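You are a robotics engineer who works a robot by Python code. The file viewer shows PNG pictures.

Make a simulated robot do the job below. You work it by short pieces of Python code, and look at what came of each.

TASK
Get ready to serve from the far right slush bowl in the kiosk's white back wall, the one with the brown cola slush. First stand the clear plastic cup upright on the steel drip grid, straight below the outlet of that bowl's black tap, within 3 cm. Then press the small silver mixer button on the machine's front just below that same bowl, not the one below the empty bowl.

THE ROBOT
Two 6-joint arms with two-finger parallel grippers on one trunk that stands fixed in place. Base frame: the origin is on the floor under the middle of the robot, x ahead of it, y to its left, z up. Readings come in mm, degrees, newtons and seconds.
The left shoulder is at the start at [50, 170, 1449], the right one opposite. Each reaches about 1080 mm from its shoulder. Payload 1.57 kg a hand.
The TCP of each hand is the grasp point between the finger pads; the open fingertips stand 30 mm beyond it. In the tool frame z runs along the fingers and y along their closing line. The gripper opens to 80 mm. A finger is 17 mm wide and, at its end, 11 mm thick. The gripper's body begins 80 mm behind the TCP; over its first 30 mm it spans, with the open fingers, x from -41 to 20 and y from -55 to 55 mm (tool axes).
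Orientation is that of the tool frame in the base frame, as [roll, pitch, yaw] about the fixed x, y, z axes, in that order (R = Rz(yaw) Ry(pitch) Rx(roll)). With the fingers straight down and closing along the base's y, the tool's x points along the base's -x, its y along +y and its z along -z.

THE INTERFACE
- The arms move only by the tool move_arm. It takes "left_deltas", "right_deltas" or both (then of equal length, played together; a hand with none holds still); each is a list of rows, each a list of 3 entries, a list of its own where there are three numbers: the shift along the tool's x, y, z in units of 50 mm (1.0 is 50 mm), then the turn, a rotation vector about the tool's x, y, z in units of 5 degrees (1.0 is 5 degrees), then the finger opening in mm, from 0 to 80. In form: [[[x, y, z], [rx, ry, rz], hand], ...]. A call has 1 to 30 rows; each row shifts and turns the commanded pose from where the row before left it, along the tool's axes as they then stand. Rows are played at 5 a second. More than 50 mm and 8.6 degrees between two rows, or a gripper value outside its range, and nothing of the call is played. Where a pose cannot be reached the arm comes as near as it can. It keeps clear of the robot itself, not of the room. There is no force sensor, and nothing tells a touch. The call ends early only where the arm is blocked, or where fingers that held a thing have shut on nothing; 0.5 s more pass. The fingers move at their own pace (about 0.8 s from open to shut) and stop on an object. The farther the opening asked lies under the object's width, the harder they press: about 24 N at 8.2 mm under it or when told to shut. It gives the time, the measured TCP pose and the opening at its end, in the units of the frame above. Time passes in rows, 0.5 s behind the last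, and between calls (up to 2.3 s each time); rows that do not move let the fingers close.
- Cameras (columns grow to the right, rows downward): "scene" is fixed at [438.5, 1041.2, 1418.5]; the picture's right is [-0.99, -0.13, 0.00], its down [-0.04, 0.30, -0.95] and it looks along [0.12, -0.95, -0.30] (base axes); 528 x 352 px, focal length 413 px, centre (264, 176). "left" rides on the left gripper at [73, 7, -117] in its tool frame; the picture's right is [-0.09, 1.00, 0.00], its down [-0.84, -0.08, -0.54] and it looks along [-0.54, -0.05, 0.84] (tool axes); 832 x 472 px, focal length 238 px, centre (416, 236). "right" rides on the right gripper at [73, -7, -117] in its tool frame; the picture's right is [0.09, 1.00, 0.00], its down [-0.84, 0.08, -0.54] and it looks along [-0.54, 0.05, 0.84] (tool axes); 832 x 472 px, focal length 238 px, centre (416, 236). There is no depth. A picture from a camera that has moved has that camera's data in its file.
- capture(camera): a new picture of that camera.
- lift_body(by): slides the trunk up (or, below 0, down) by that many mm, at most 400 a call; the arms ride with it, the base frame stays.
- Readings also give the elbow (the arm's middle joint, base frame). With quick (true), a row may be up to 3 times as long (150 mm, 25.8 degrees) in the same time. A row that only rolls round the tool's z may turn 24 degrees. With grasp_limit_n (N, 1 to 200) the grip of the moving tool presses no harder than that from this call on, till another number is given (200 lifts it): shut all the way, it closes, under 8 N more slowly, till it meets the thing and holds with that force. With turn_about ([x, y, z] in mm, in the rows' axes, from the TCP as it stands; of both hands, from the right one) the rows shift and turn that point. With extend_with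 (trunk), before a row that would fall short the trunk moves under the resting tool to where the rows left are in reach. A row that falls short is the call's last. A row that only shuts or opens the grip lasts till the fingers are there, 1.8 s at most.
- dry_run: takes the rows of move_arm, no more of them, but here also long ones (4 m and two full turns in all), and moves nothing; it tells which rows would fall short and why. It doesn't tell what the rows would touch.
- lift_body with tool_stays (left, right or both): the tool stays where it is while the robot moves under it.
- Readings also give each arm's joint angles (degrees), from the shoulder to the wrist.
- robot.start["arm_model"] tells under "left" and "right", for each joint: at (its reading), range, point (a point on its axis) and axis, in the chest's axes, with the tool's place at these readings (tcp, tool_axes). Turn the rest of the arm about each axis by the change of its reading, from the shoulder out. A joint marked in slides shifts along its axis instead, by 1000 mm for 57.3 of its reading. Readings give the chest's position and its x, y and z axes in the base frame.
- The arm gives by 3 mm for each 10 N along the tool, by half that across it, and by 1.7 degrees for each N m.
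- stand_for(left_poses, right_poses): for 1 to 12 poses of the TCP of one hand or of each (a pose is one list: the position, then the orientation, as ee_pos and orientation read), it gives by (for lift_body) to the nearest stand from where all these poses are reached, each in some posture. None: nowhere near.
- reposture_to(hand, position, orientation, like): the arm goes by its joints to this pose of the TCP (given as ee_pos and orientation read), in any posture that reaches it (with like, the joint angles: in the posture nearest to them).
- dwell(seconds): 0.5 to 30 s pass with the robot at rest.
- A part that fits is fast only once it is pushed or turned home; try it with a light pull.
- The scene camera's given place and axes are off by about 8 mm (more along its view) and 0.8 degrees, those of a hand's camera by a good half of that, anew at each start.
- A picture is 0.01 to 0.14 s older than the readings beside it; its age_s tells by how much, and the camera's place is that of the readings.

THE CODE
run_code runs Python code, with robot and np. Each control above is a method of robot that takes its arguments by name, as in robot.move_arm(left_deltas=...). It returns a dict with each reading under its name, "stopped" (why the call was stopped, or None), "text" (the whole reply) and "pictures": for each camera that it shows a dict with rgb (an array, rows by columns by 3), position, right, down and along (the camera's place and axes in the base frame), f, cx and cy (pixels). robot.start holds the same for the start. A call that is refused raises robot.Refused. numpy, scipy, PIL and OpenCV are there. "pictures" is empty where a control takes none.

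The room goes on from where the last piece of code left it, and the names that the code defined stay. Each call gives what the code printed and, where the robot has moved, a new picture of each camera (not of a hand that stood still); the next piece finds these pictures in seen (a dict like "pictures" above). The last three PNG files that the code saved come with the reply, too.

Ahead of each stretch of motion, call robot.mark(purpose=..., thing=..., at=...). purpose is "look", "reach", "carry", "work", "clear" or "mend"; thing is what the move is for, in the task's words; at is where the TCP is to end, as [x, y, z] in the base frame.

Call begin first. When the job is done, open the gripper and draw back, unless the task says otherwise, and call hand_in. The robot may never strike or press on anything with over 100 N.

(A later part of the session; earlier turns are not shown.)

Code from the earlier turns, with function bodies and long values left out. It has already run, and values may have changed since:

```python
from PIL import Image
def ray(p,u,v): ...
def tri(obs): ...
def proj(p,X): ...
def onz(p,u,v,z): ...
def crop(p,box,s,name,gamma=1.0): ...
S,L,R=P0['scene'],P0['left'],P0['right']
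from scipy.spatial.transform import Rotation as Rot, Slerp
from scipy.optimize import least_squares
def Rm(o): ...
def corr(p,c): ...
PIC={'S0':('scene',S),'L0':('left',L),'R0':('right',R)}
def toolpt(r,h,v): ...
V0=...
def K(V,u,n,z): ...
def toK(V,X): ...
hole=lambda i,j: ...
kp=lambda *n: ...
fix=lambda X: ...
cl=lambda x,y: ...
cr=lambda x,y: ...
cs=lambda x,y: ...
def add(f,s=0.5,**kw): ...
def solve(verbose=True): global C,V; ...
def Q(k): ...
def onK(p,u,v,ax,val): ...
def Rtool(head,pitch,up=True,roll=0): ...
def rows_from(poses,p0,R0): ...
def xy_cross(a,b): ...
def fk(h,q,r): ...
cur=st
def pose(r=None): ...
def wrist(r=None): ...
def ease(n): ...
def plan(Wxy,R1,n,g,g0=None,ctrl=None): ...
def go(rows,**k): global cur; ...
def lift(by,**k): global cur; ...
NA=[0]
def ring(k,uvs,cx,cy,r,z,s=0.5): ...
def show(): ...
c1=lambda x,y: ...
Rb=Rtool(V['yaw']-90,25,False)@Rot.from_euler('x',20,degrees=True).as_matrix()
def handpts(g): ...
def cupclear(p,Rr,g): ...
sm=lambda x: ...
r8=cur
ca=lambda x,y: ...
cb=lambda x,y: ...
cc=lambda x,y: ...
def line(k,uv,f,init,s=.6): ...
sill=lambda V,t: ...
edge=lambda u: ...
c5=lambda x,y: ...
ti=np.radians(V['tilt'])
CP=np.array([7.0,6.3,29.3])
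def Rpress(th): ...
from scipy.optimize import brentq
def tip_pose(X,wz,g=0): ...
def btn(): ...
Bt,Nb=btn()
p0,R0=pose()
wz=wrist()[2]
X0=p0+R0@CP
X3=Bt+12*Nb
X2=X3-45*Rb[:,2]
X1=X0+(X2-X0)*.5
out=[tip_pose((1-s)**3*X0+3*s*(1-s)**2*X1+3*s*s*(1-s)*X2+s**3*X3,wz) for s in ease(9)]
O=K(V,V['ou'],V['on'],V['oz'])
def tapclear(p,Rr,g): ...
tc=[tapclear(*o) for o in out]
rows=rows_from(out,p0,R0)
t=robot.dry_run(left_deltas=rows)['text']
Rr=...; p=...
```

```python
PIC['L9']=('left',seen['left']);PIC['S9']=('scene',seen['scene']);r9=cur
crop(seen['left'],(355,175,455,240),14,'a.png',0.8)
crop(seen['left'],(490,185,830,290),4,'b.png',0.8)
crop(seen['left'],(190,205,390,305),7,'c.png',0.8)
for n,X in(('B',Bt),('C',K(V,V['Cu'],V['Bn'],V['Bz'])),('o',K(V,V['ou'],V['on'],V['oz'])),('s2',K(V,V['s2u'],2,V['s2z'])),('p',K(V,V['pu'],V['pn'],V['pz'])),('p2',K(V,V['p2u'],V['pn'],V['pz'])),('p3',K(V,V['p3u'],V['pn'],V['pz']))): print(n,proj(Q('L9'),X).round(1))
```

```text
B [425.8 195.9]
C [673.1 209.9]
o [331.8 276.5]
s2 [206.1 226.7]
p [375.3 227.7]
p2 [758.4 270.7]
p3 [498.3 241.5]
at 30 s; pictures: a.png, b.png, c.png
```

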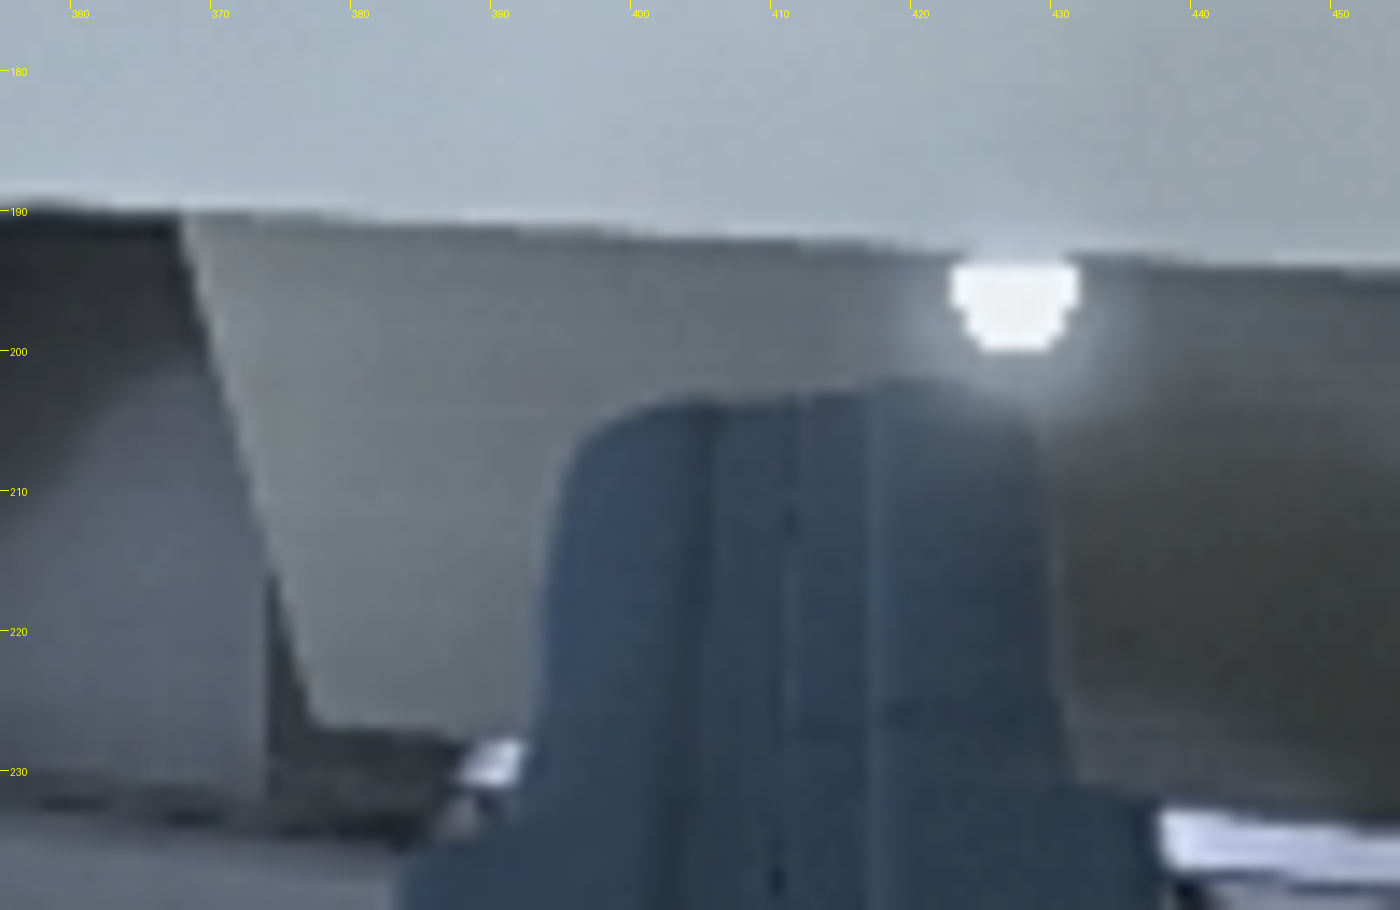

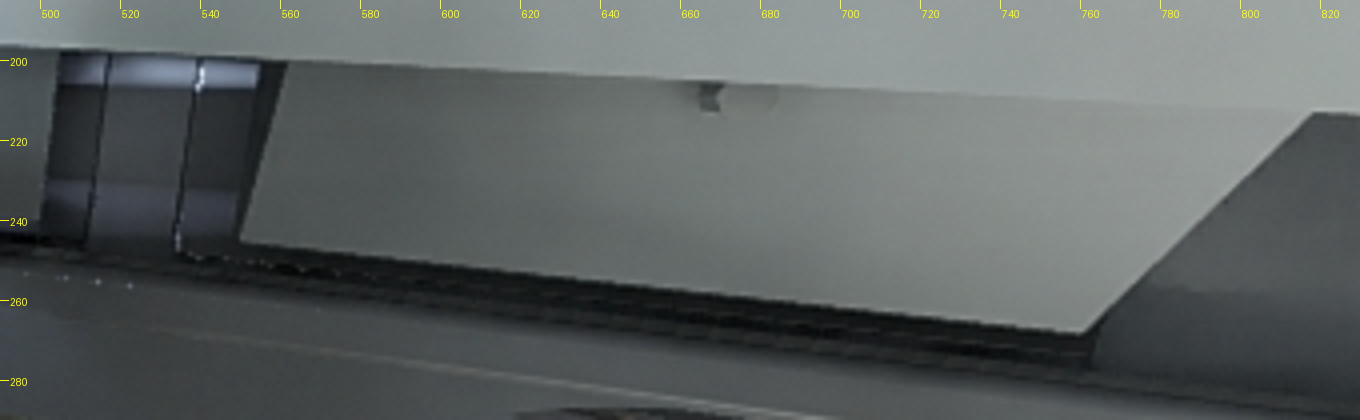

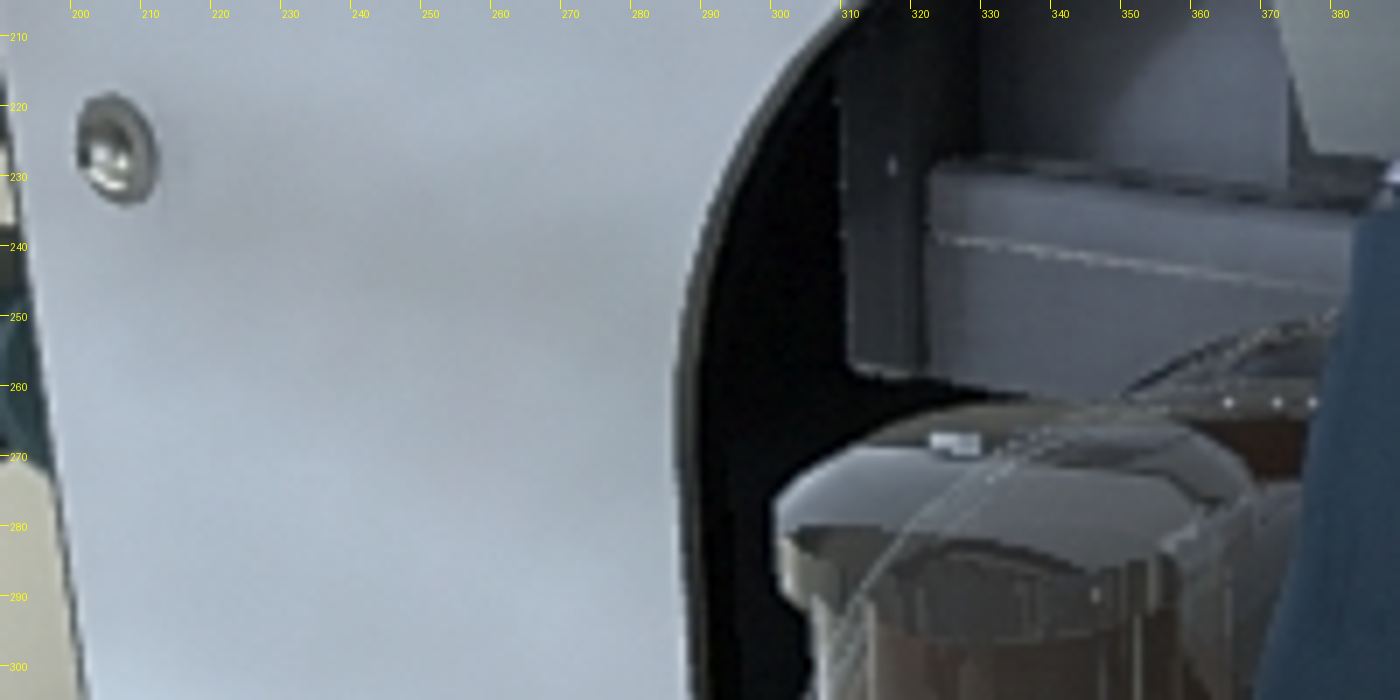

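```python
add(kp('Bu','Bn','Bz'),.6,L9=(427.4,195.7));add(kp('Cu','Bn','Bz'),1,L9=(676.7,209.6));add(kp('pu','pn','pz'),.7,L9=(377.3,226.7));add(kp('p2u','pn','pz'),1.2,L9=(761,268.2));add(kp('p3u','pn','pz'),.8,L9=(500,240));add(kp('s2u',2,'s2z'),1,L9=(206.8,226.4));add(kp('ou','on','oz'),1.5,L9=(335,275))
line('L9',(400,191.8),sill,220)
show()
Bt,Nb=btn();p0,R0=pose();wz=wrist()[2];X0=p0+R0@CP
o,d=ray(Q('L9'),427.4,195.7);Bt=o+d*((Bt-o)@d);print('button',toK(V,Bt),'tip',toK(V,X0))
out=[tip_pose(Bt+a*Nb,wz) for a in(8,4,1,-1.5,-3.5,-5,-5)]
rows=rows_from(out,p0,R0);t=robot.dry_run(left_deltas=rows)['text'];print(t,[tapclear(*o) for o in out])
if 'fall short' not in t:
    robot.mark(purpose='work',thing='silver mixer button below the cola bowl',at=out[-1][0].round(0).tolist())
    go(rows);p,Rr=pose();print('tip',toK(V,p+Rr@CP),'along axis',(p+Rr@CP-Bt)@Nb)
    pic=robot.capture(camera='left')['pictures']['left'];crop(pic,(355,175,455,240),14,'a.png',0.8)
    print(proj(corr(pic,C['left']),Bt),proj(corr(pic,C['left']),Bt-3*Nb),proj(corr(pic,C['left']),K(V,V['pu'],V['pn'],V['pz'])))
```

```text
{'ox': 807.4, 'oy': -42.6, 'yaw': 45.2, 'zc': 898.5, 'zg': 933.7, 'hu': 105.1, 'hn': 73.6, 'du': 16.3, 'dn': 17.3, 'g0': 89.6, 'g1': 513.7, 'n0': 56.9, 'n1': 228.7, 'zr': 933.7, 'bu': 300.7, 'bn': 84.0, 's1u': 25.1, 's1z': 933.7, 's2u': 24.9, 's2z': 1217.2, 'ou': 217.3, 'on': 51.7, 'oz': 1217.2, 'Bu': 243.9, 'Bn': -12.5, 'Bz': 1176.1, 'Cu': 375.1, 'o2u': 394.4, 'pu': 193.7, 'pn': -31.9, 'pz': 1205.3, 'cx': 453.6, 'cy': 433.1, 'rb': 29.3, 'zb': 901.4, 'rt': 42.4, 'zt': 1018.2, 'p2u': 424.8, 'p3u': 294.0, 's3u': 532.5, 'sill': 1174.9, 'tilt': 26.8, 'qx': 906.6, 'qy': 165.2, 'qz': 1053.0}
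{'scene': [-7.01, -6.02, -5.43, 0.02, 0.01, -0.19], 'left': [2.46, -2.38, 5.12, 0.24, 0.1, -0.1], 'right': [-0.54, -0.4, 3.48, -0.16, 0.11, 0.13]}
rms 0.610367664394774
  big L0 [349.7 209.2] [ 2.8 -1.1]
  big L0 [355.5 229.7] [2.7 0.6]
  big S0 [ 22.5 148.3] [1.9 0. ]
  big S3 [327.  316.5] [-1.2  0.6]
  big L8 [273.8  13.8] [ 0.3 -2. ]
  big L5 [785.  454.7] [-0.1  3. ]
  big L8 [450.  204.7] [ 0.1 -1.2]
button [ 244.24404657  -12.58226155 1176.18326839] tip [ 243.10654923   -2.28589002 1181.89949901]
every row is in reach [(11, 12), (12, 10), (14, 10), (14, 9), (15, 9), (15, 9), (15, 9)]
None
clock: 31.1
left_ee_pos: [977.1, 140.2, 1192.3]
left_orientation: [-160.0, 65.1, 135.4]
left_opening: 0.0
left_joint angles: [10.4, 0.0, 12.8, 13.5, 66.2, -77.9, -75.7]
left_elbow: [793.3, 305.7, 1280.3]
right_ee_pos: [794.0, -169.4, 1059.8]
right_orientation: [-180.0, -0.1, 179.9]
right_opening: 79.9
right_joint angles: [0.0, 0.0, 8.5, 11.1, 0.0, -90.0, 0.0]
right_elbow: [690.4, -169.0, 1282.9]
left joints allow a turn about the tool's z of: [90.0, -240.0]
trunk travel left (down, up): [-787.0, 183.0]
chest position: [2.4, -0.7, 1281.7]
chest axes: [[1.0, 0.0001, -0.0017], [-0.0001, 1.0, -0.0003], [0.0017, 0.0003, 1.0]]
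tip [ 245.27835041  -15.60836602 1173.45109827] along axis -3.9323683865085575
[420.19594302 206.18692816] [421.68161274 204.04003427] [366.33719381 237.71566655]
at 31 s; pictures: scene, left, a.png
```

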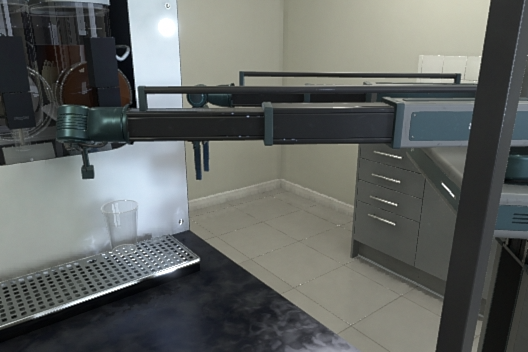

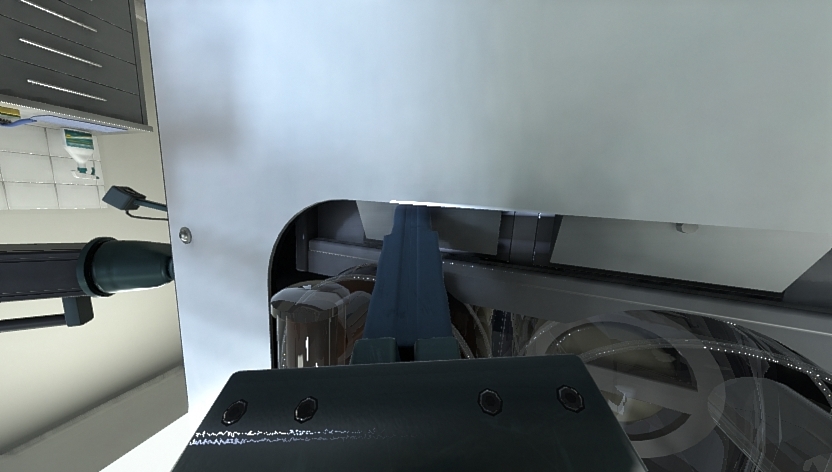

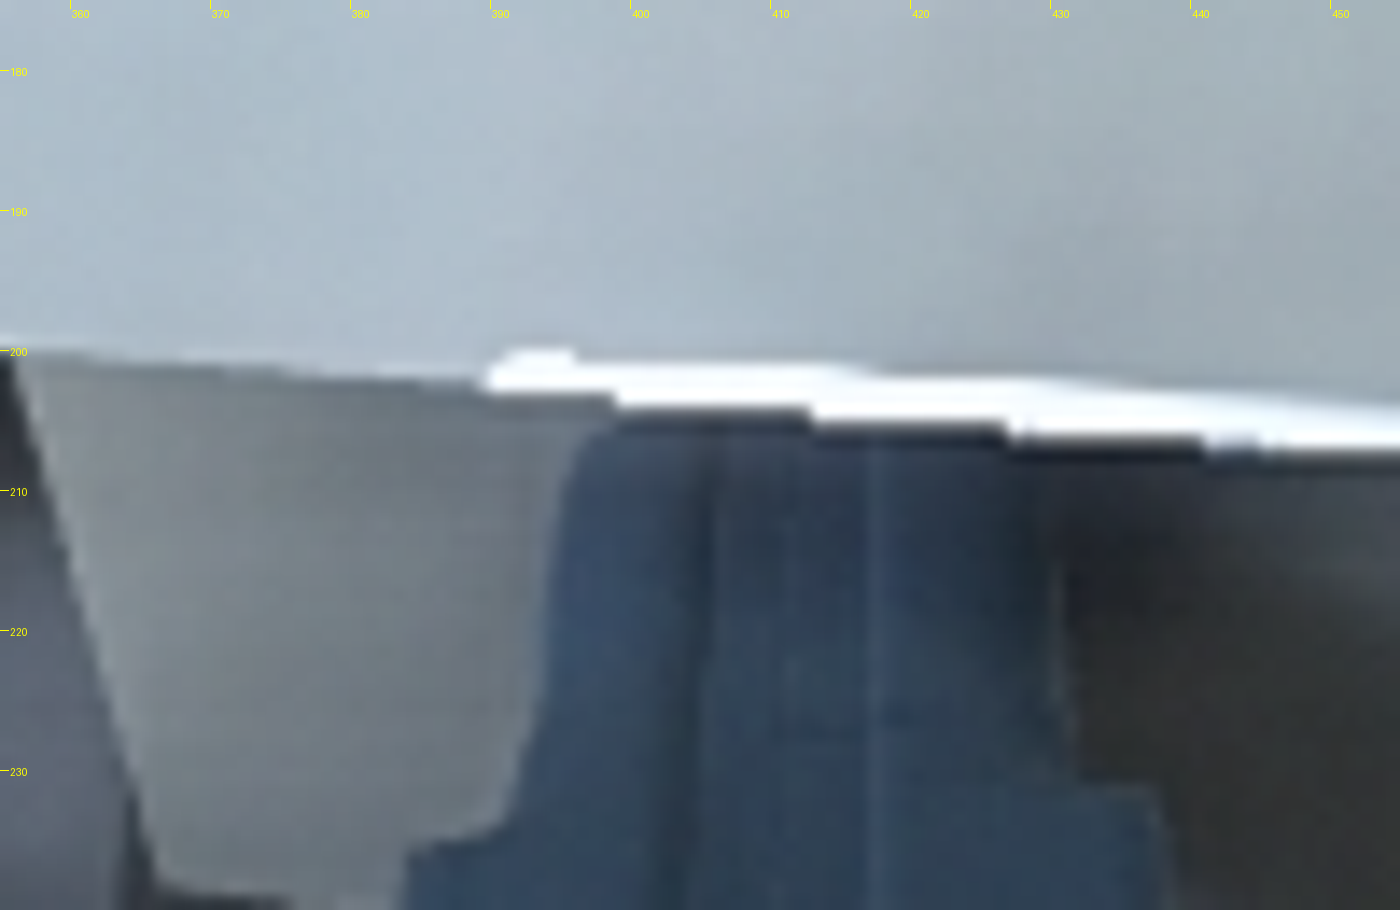

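```python
PIC['L10']=('left',seen['left']);r10=cur;S10=seen['scene']
a=np.hstack([x['rgb'][0:130,0:150] for x in(S,PIC['S9'][1],S10)])
Image.fromarray((255*(a/255.)**.6).astype(np.uint8)).resize((1800,520),Image.BICUBIC).save('a.png')
a=np.vstack([x['rgb'][180:370,250:560] for x in(PIC['L9'][1],seen['left'])])
Image.fromarray((255*(a/255.)**.6).astype(np.uint8)).resize((930,1140),Image.BICUBIC).save('b.png')
print('aim',out[-1][0],Rot.from_matrix(out[-1][1]).as_euler('xyz',degrees=True),'is',cur['left_ee_pos'],cur['left_orientation'])
for r in(r8,r9,r10):
    p,Rr=fk('left',r['left_joint angles'],r);print(toK(V,p+Rr@CP).round(1),toK(V,toolpt(r,'left',CP)).round(1))
```

```text
aim [ 977.49396646  138.46952878 1192.83936421] [-160.           64.95831928  135.19928514] is [977.1, 140.2, 1192.3] [-160.0, 65.1, 135.4]
[ 298.1  130.2 1175.7] [ 301.2  128.9 1174.1]
[ 2.4250e+02 -5.0000e-01  1.1837e+03] [ 243.1   -2.3 1181.9]
[ 243.5  -15.2 1176.7] [ 245.3  -15.6 1173.5]
at 31 s; pictures: a.png, b.png
```

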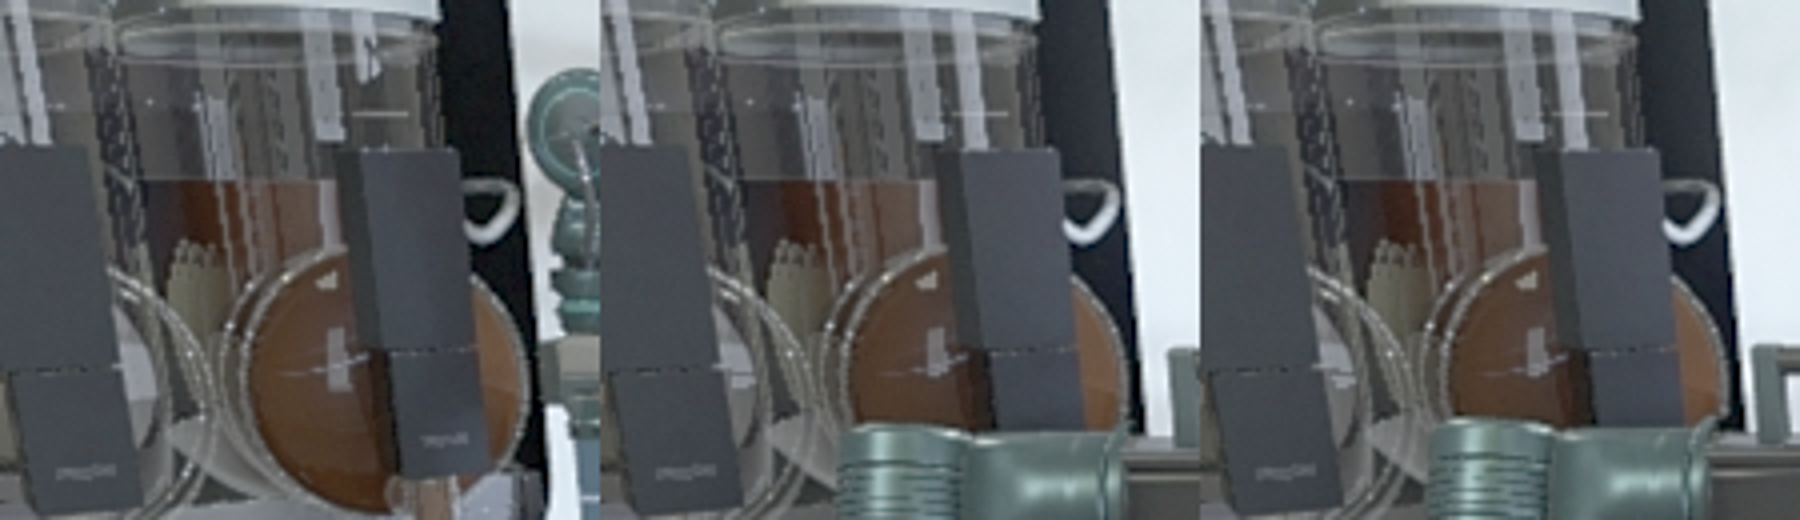

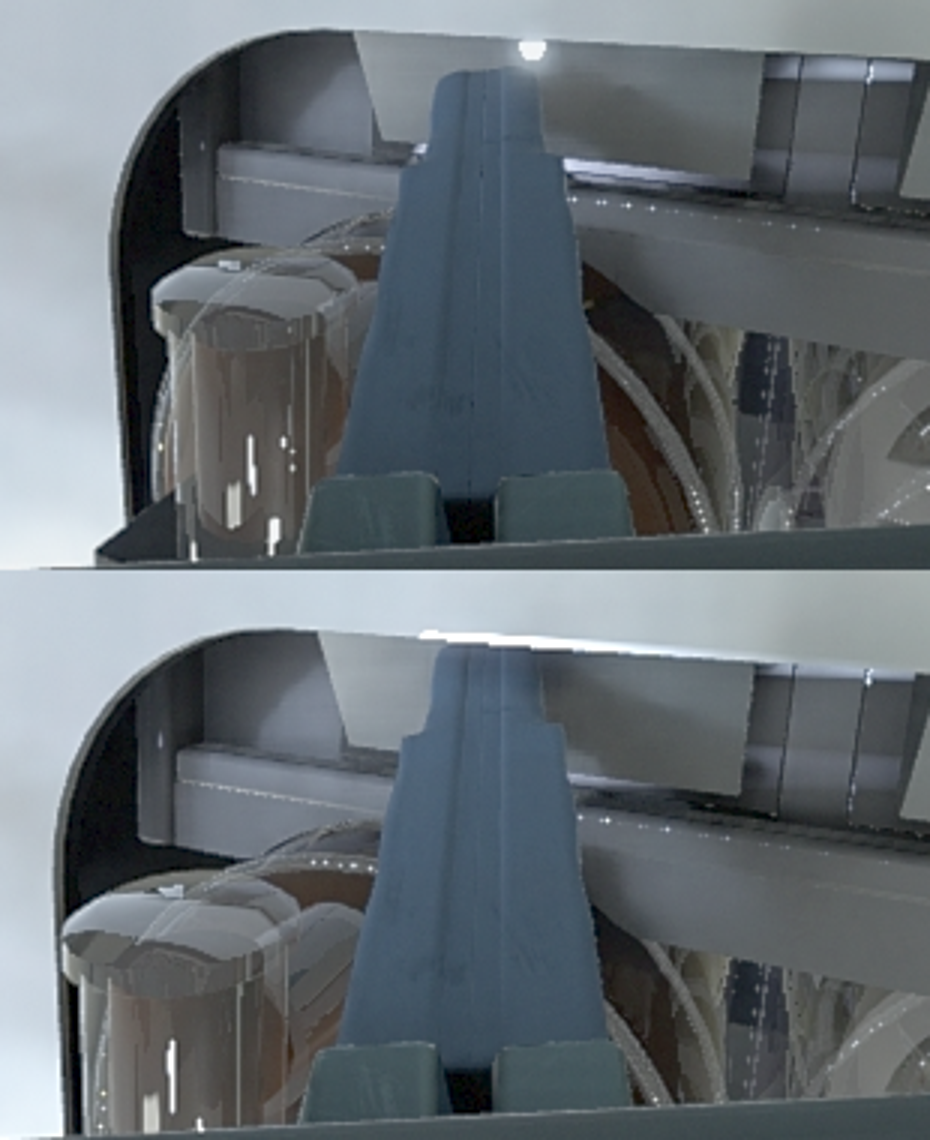

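```python
p0,R0=pose();nh=K(V,0,1,0)-K(V,0,0,0)
rows=rows_from([(p0-2*nh,R0,0),(p0-3.2*nh,R0,0)],p0,R0)
robot.mark(purpose='work',thing='silver mixer button below the cola bowl',at=(p0-3.2*nh).round(0).tolist())
go(rows);p,Rr=pose();print('tip',toK(V,p+Rr@CP),'along axis',(p+Rr@CP-Bt)@Nb)
pic=robot.capture(camera='left')['pictures']['left']
a=np.vstack([x['rgb'][185:310,340:832] for x in(PIC['L10'][1],pic)])
Image.fromarray((255*(a/255.)**.8).astype(np.uint8)).resize((1476,750),Image.BICUBIC).save('b.png')
```

```text
None
clock: 31.7
left_ee_pos: [978.5, 138.5, 1193.0]
left_orientation: [-159.9, 65.0, 135.4]
left_opening: 0.0
left_joint angles: [10.2, 0.0, 12.8, 13.5, 66.1, -77.8, -75.6]
left_elbow: [799.1, 304.2, 1283.9]
right_ee_pos: [793.8, -169.1, 1060.0]
right_orientation: [-180.0, -0.1, 179.9]
right_opening: 79.9
right_joint angles: [0.0, 0.0, 8.5, 11.1, 0.0, -90.0, 0.0]
right_elbow: [690.4, -169.0, 1282.9]
left joints allow a turn about the tool's z of: [90.0, -240.0]
trunk travel left (down, up): [-787.0, 183.0]
chest position: [2.3, 0.6, 1281.0]
chest axes: [[1.0, 0.0001, -0.0015], [-0.0001, 1.0, -0.0004], [0.0015, 0.0004, 1.0]]
tip [ 245.00664889  -17.76036547 1174.11231671] along axis -5.555901837577147
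at 32 s; pictures: scene, b.png
```

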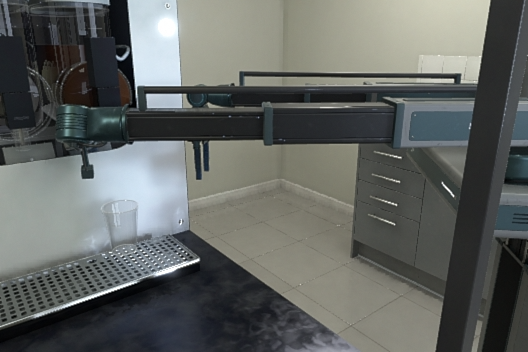

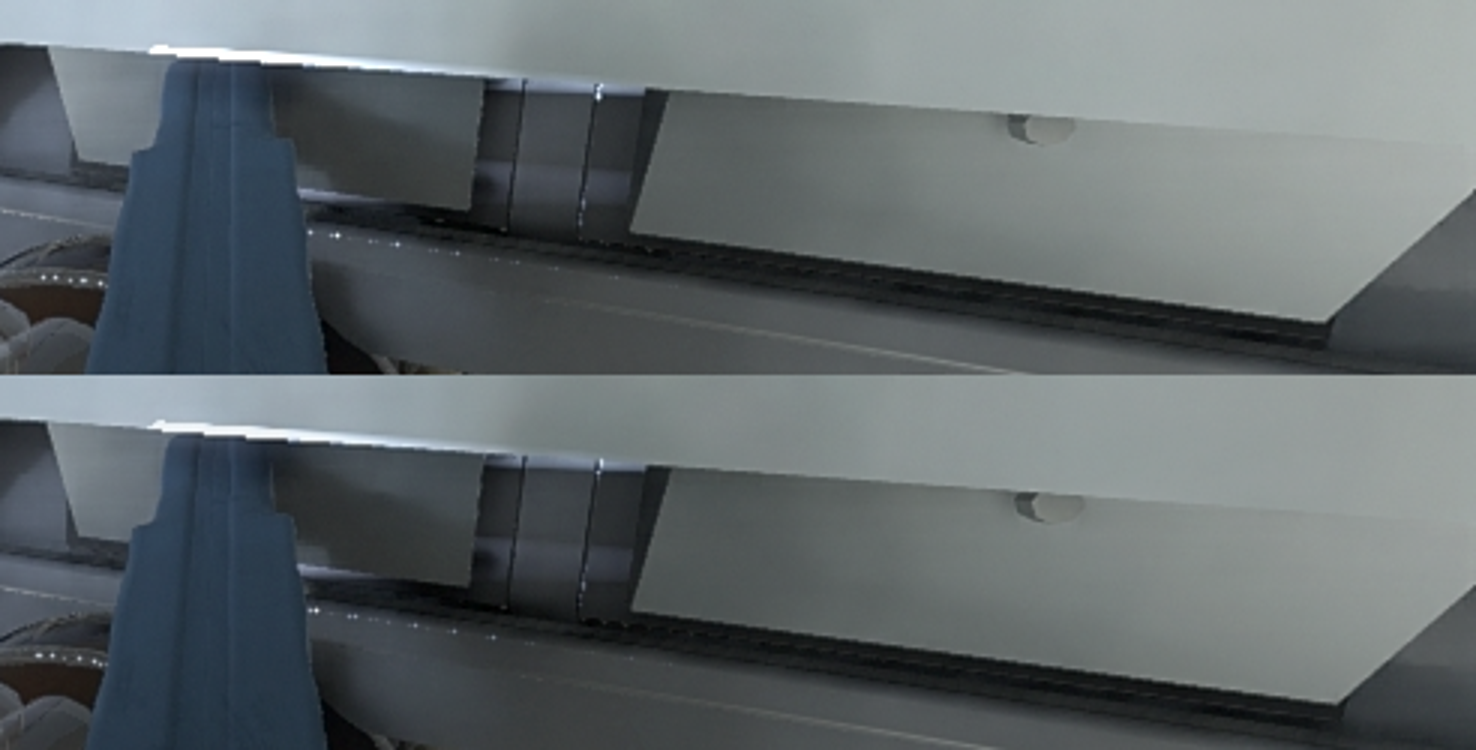

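```python
import cv2
pic11=pic;r11=cur
p0,R0=pose()
rows=rows_from([(p0-2*nh,R0,0),(p0-3*nh,R0,0)],p0,R0)
robot.mark(purpose='work',thing='silver mixer button below the cola bowl',at=(p0-3*nh).round(0).tolist())
go(rows);p,Rr=pose();print('tip',toK(V,p+Rr@CP),'along axis',(p+Rr@CP-Bt)@Nb)
pic12=robot.capture(camera='left')['pictures']['left']
FE=[K(V,V['s2u'],2,V['s2z']),K(V,V['pu'],V['pn'],V['pz']),K(V,V['p3u'],V['pn'],V['pz']),K(V,324.6,V['pn'],V['pz']),K(V,V['p2u'],V['pn'],V['pz']),K(V,V['Cu'],V['Bn'],V['Bz']),O]
def adv(a,b):
    qa=corr(a,C['left']);u=np.float32([proj(qa,X) for X in FE]);g=[cv2.cvtColor(x['rgb'],cv2.COLOR_RGB2GRAY).astype(float) for x in(a,b)]
    g=[np.clip(x*g[0].mean()/x.mean(),0,255).astype(np.uint8) for x in g]
    v=cv2.calcOpticalFlowPyrLK(g[0],g[1],u,None,winSize=(21,21),maxLevel=1)[0]
    r=least_squares(lambda c:np.r_[np.concatenate([proj(corr(qa,c),X) for X in FE])-v.ravel(),c[3:]/1.0],np.zeros(6),loss='soft_l1',f_scale=.3)
    qb=corr(qa,r.x);M=lambda q:np.array([q['right'],q['down'],q['along']]).T
    d=qb['position']+M(qb)@M(qa).T@(Bt-qa['position'])-Bt
    return (toK(V,Bt+d)-toK(V,Bt)).round(2),round(d@Nb,2),r.x.round(2),np.abs(r.fun).max().round(2)
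print(adv(PIC['L10'][1],pic11));print(adv(pic11,pic12))
a=np.vstack([x['rgb'][185:310,340:832] for x in(pic11,pic12)])
Image.fromarray((255*(a/255.)**.8).astype(np.uint8)).resize((1476,750),Image.BICUBIC).save('b.png')
```

```text
None
clock: 32.2
left_ee_pos: [978.9, 138.1, 1193.0]
left_orientation: [-159.8, 64.9, 135.5]
left_opening: 0.0
left_joint angles: [10.2, 0.0, 12.8, 13.6, 66.0, -77.9, -75.5]
left_elbow: [800.3, 302.1, 1281.7]
right_ee_pos: [793.5, -169.2, 1061.5]
right_orientation: [-180.0, -0.1, 179.9]
right_opening: 79.9
right_joint angles: [0.0, 0.0, 8.5, 11.1, 0.0, -90.0, 0.0]
right_elbow: [690.4, -169.0, 1282.9]
left joints allow a turn about the tool's z of: [90.0, -240.0]
trunk travel left (down, up): [-787.0, 183.0]
chest position: [1.9, 0.9, 1281.0]
chest axes: [[1.0, 0.0002, -0.0011], [-0.0002, 1.0, -0.0006], [0.0011, 0.0006, 1.0]]
tip [ 244.99449512  -18.29377881 1174.07365382] along axis -6.049559158615263
(array([-0.18, -1.57, -0.13]), np.float64(-1.46), array([ 0.37, -0.05,  1.54,  0.11,  0.02, -0.1 ]), np.float64(0.44))
(array([-0.05, -0.69, -0.13]), np.float64(-0.68), array([ 0.12, -0.12,  0.65,  0.04,  0.03, -0.03]), np.float64(0.2))
at 32 s; pictures: scene, b.png
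```

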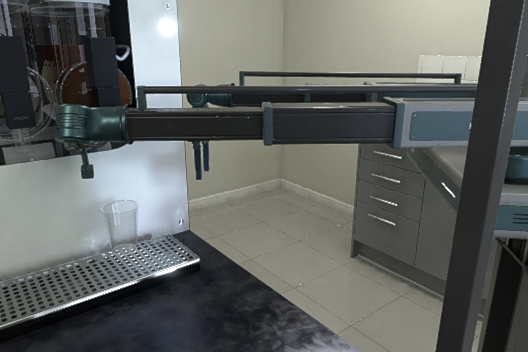

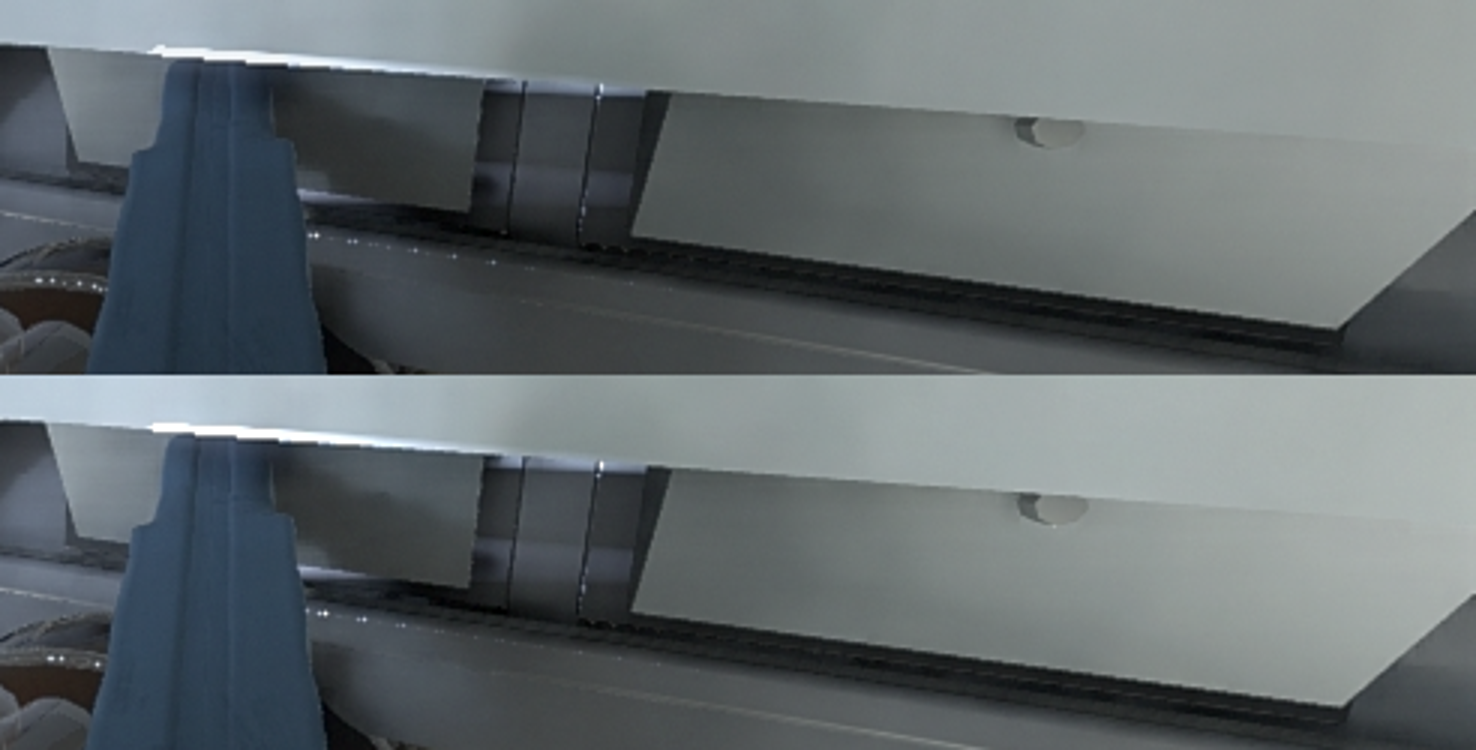

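```python
pc,Rc=out[-1][0]-6.2*nh,out[-1][1]
A0=Bt+13*Nb+[0,0,2.5];A1=A0-45*Rb[:,2];A3=K(V,305,160,1184);A2=(A1+A3)/2
pts=[Bt+2*Nb+[0,0,2],A0]+[(1-s)**3*A0+3*s*(1-s)**2*A1+3*s*s*(1-s)*A2+s**3*A3 for s in(.12,.27,.44,.6,.75,.87,.95,1)]
out2=[tip_pose(X,wz,80 if toK(V,X)[1]>110 else 0) for X in pts]
print([(toK(V,X).round(0).tolist(),o[2],tapclear(*o)) for X,o in zip(pts,out2)])
rows=rows_from(out2,pc,Rc);t=robot.dry_run(left_deltas=rows)['text'];print(t)
if 'fall short' not in t and min(min(tapclear(*o)) for o in out2)>=6:
    robot.mark(purpose='clear',thing='silver mixer button below the cola bowl',at=out2[-1][0].round(0).tolist())
    go(rows);p,Rr=pose();print(toK(V,p+Rr@CP))
```

```text
[([244.0, -11.0, 1179.0], 0, (13, 9)), ([244.0, -1.0, 1185.0], 0, (9, 16)), ([250.0, 14.0, 1190.0], 0, (9, 28)), ([258.0, 35.0, 1194.0], 0, (10, 33)), ([268.0, 61.0, 1195.0], 0, (16, 41)), ([278.0, 88.0, 1193.0], 0, (38, 51)), ([288.0, 114.0, 1190.0], 80, (58, 64)), ([296.0, 136.0, 1188.0], 80, (81, 82)), ([302.0, 151.0, 1185.0], 80, (97, 96)), ([305.0, 160.0, 1184.0], 80, (107, 105))]
every row is in reach
None
clock: 36.8
left_ee_pos: [893.6, 306.2, 1200.3]
left_orientation: [-160.8, 67.7, 134.9]
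left_opening: 80.1
left_joint angles: [23.1, 0.0, 11.8, 12.5, 69.0, -88.9, -82.0]
left_elbow: [713.2, 455.5, 1281.0]
right_ee_pos: [794.5, -170.3, 1060.3]
right_orientation: [-180.0, -0.1, 179.9]
right_opening: 79.9
right_joint angles: [0.0, 0.0, 8.5, 11.1, 0.0, -90.0, 0.0]
right_elbow: [690.4, -169.0, 1282.9]
left joints allow a turn about the tool's z of: [90.0, -250.0]
trunk travel left (down, up): [-787.0, 183.0]
chest position: [2.8, 0.7, 1281.0]
chest axes: [[1.0, 0.0, -0.0018], [0.0, 1.0, -0.0004], [0.0018, 0.0004, 1.0]]
[ 304.42899624  159.76396193 1182.53771366]
at 37 s; pictures: scene, left
```

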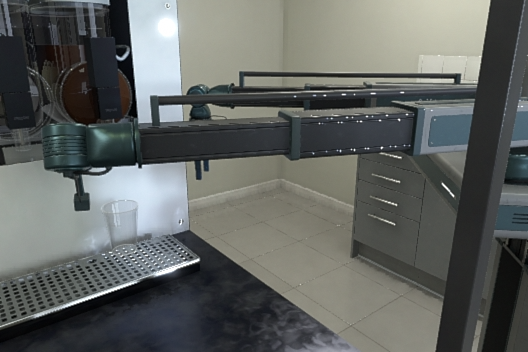

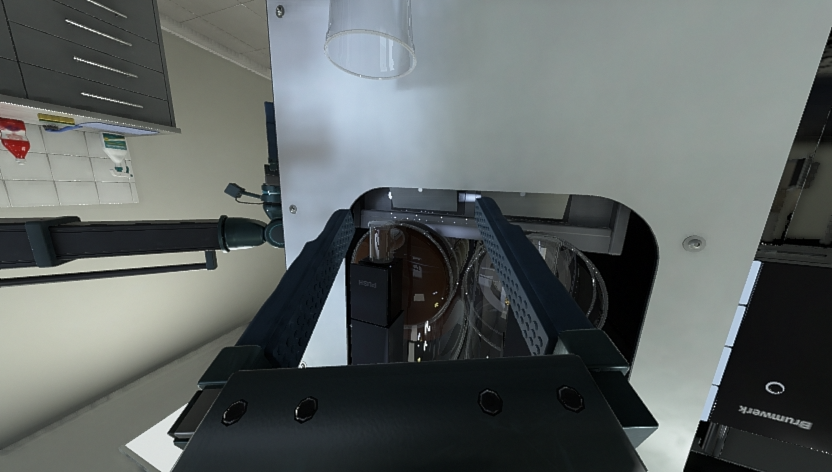

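```python
from PIL import ImageDraw
for cam,box,s,nm in(('left',(300,0,480,300),4,'a.png'),('scene',(80,100,160,270),7,'b.png')):
    im=crop(seen[cam],box,s,nm,0.8);d=ImageDraw.Draw(im);q=corr(seen[cam],C[cam])
    for c,r in(([V['qx'],V['qy'],V['qz']],V['rt']),([V['qx'],V['qy'],V['zg']+2],V['rb']),(K(V,V['ou'],V['on'],V['oz']),17)):
        for a in np.linspace(0,6.28,17):
            u=(proj(q,np.array(c)+[r*np.cos(a),r*np.sin(a),0])-box[:2])*s;d.ellipse([u[0]-1.5,u[1]-1.5,u[0]+1.5,u[1]+1.5],fill=(255,0,0))
    im.save(nm)
print('cup to outlet, mm',np.linalg.norm(K(V,V['ou'],V['on'],0)[:2]-[V['qx'],V['qy']]),'inside grid edge',toK(V,[V['qx'],V['qy'],0])[1]-V['n0'])
```

```text
cup to outlet, mm 24.27405122146878 inside grid edge 19.032494786838605
at 37 s; pictures: a.png, b.png
```

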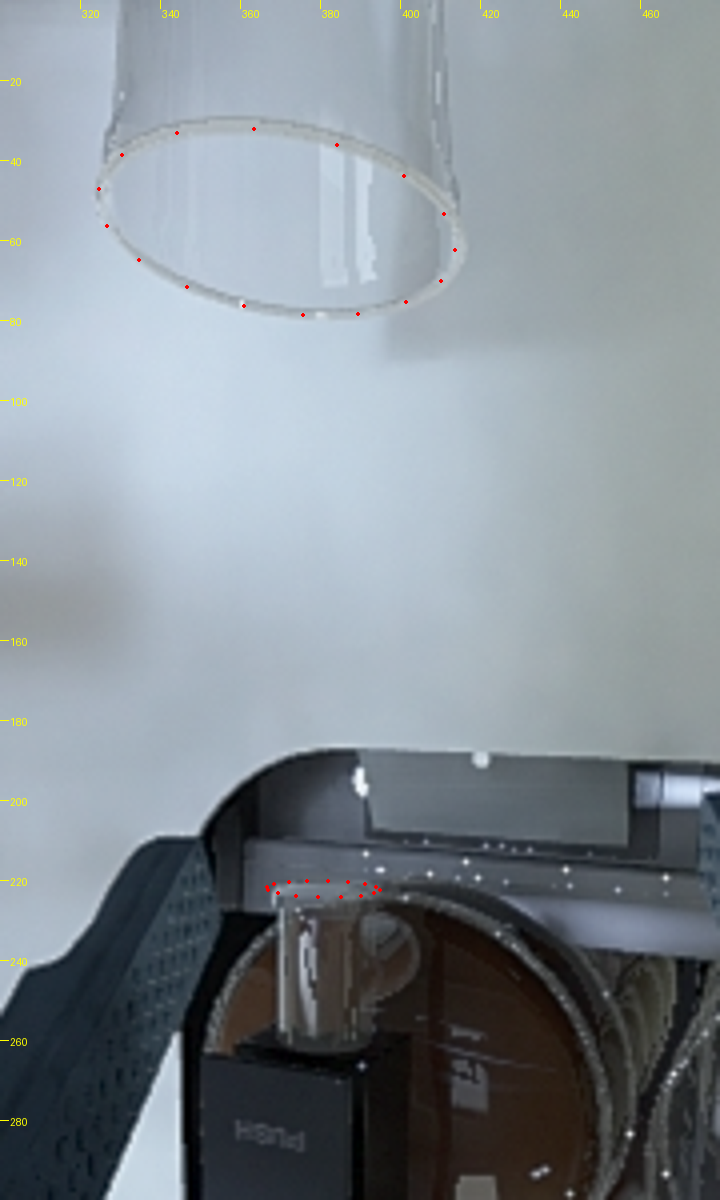

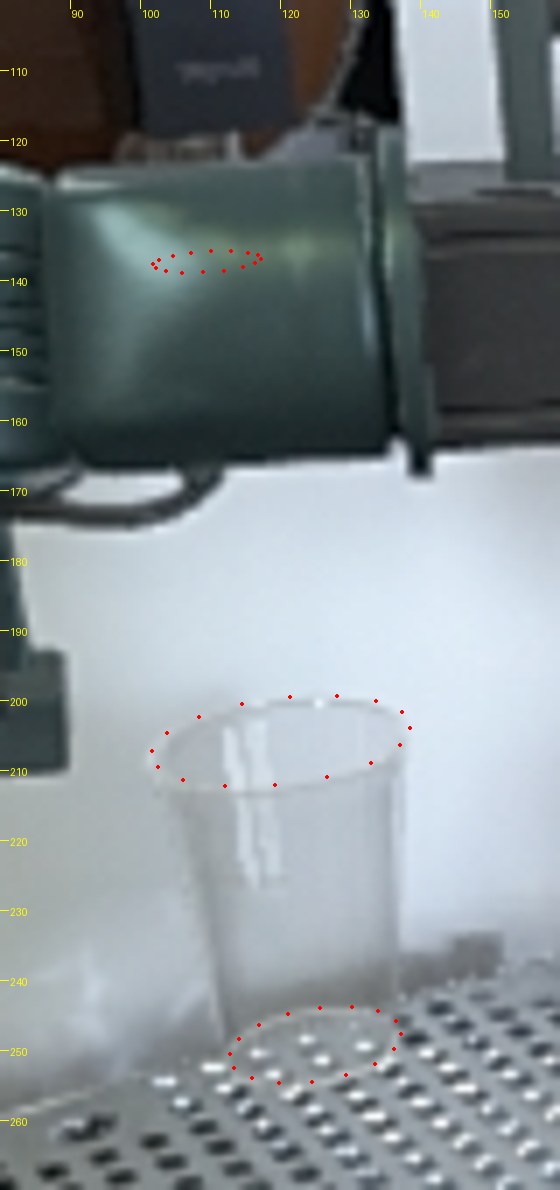

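Request:
hand_in()

```text
Handed in.
```

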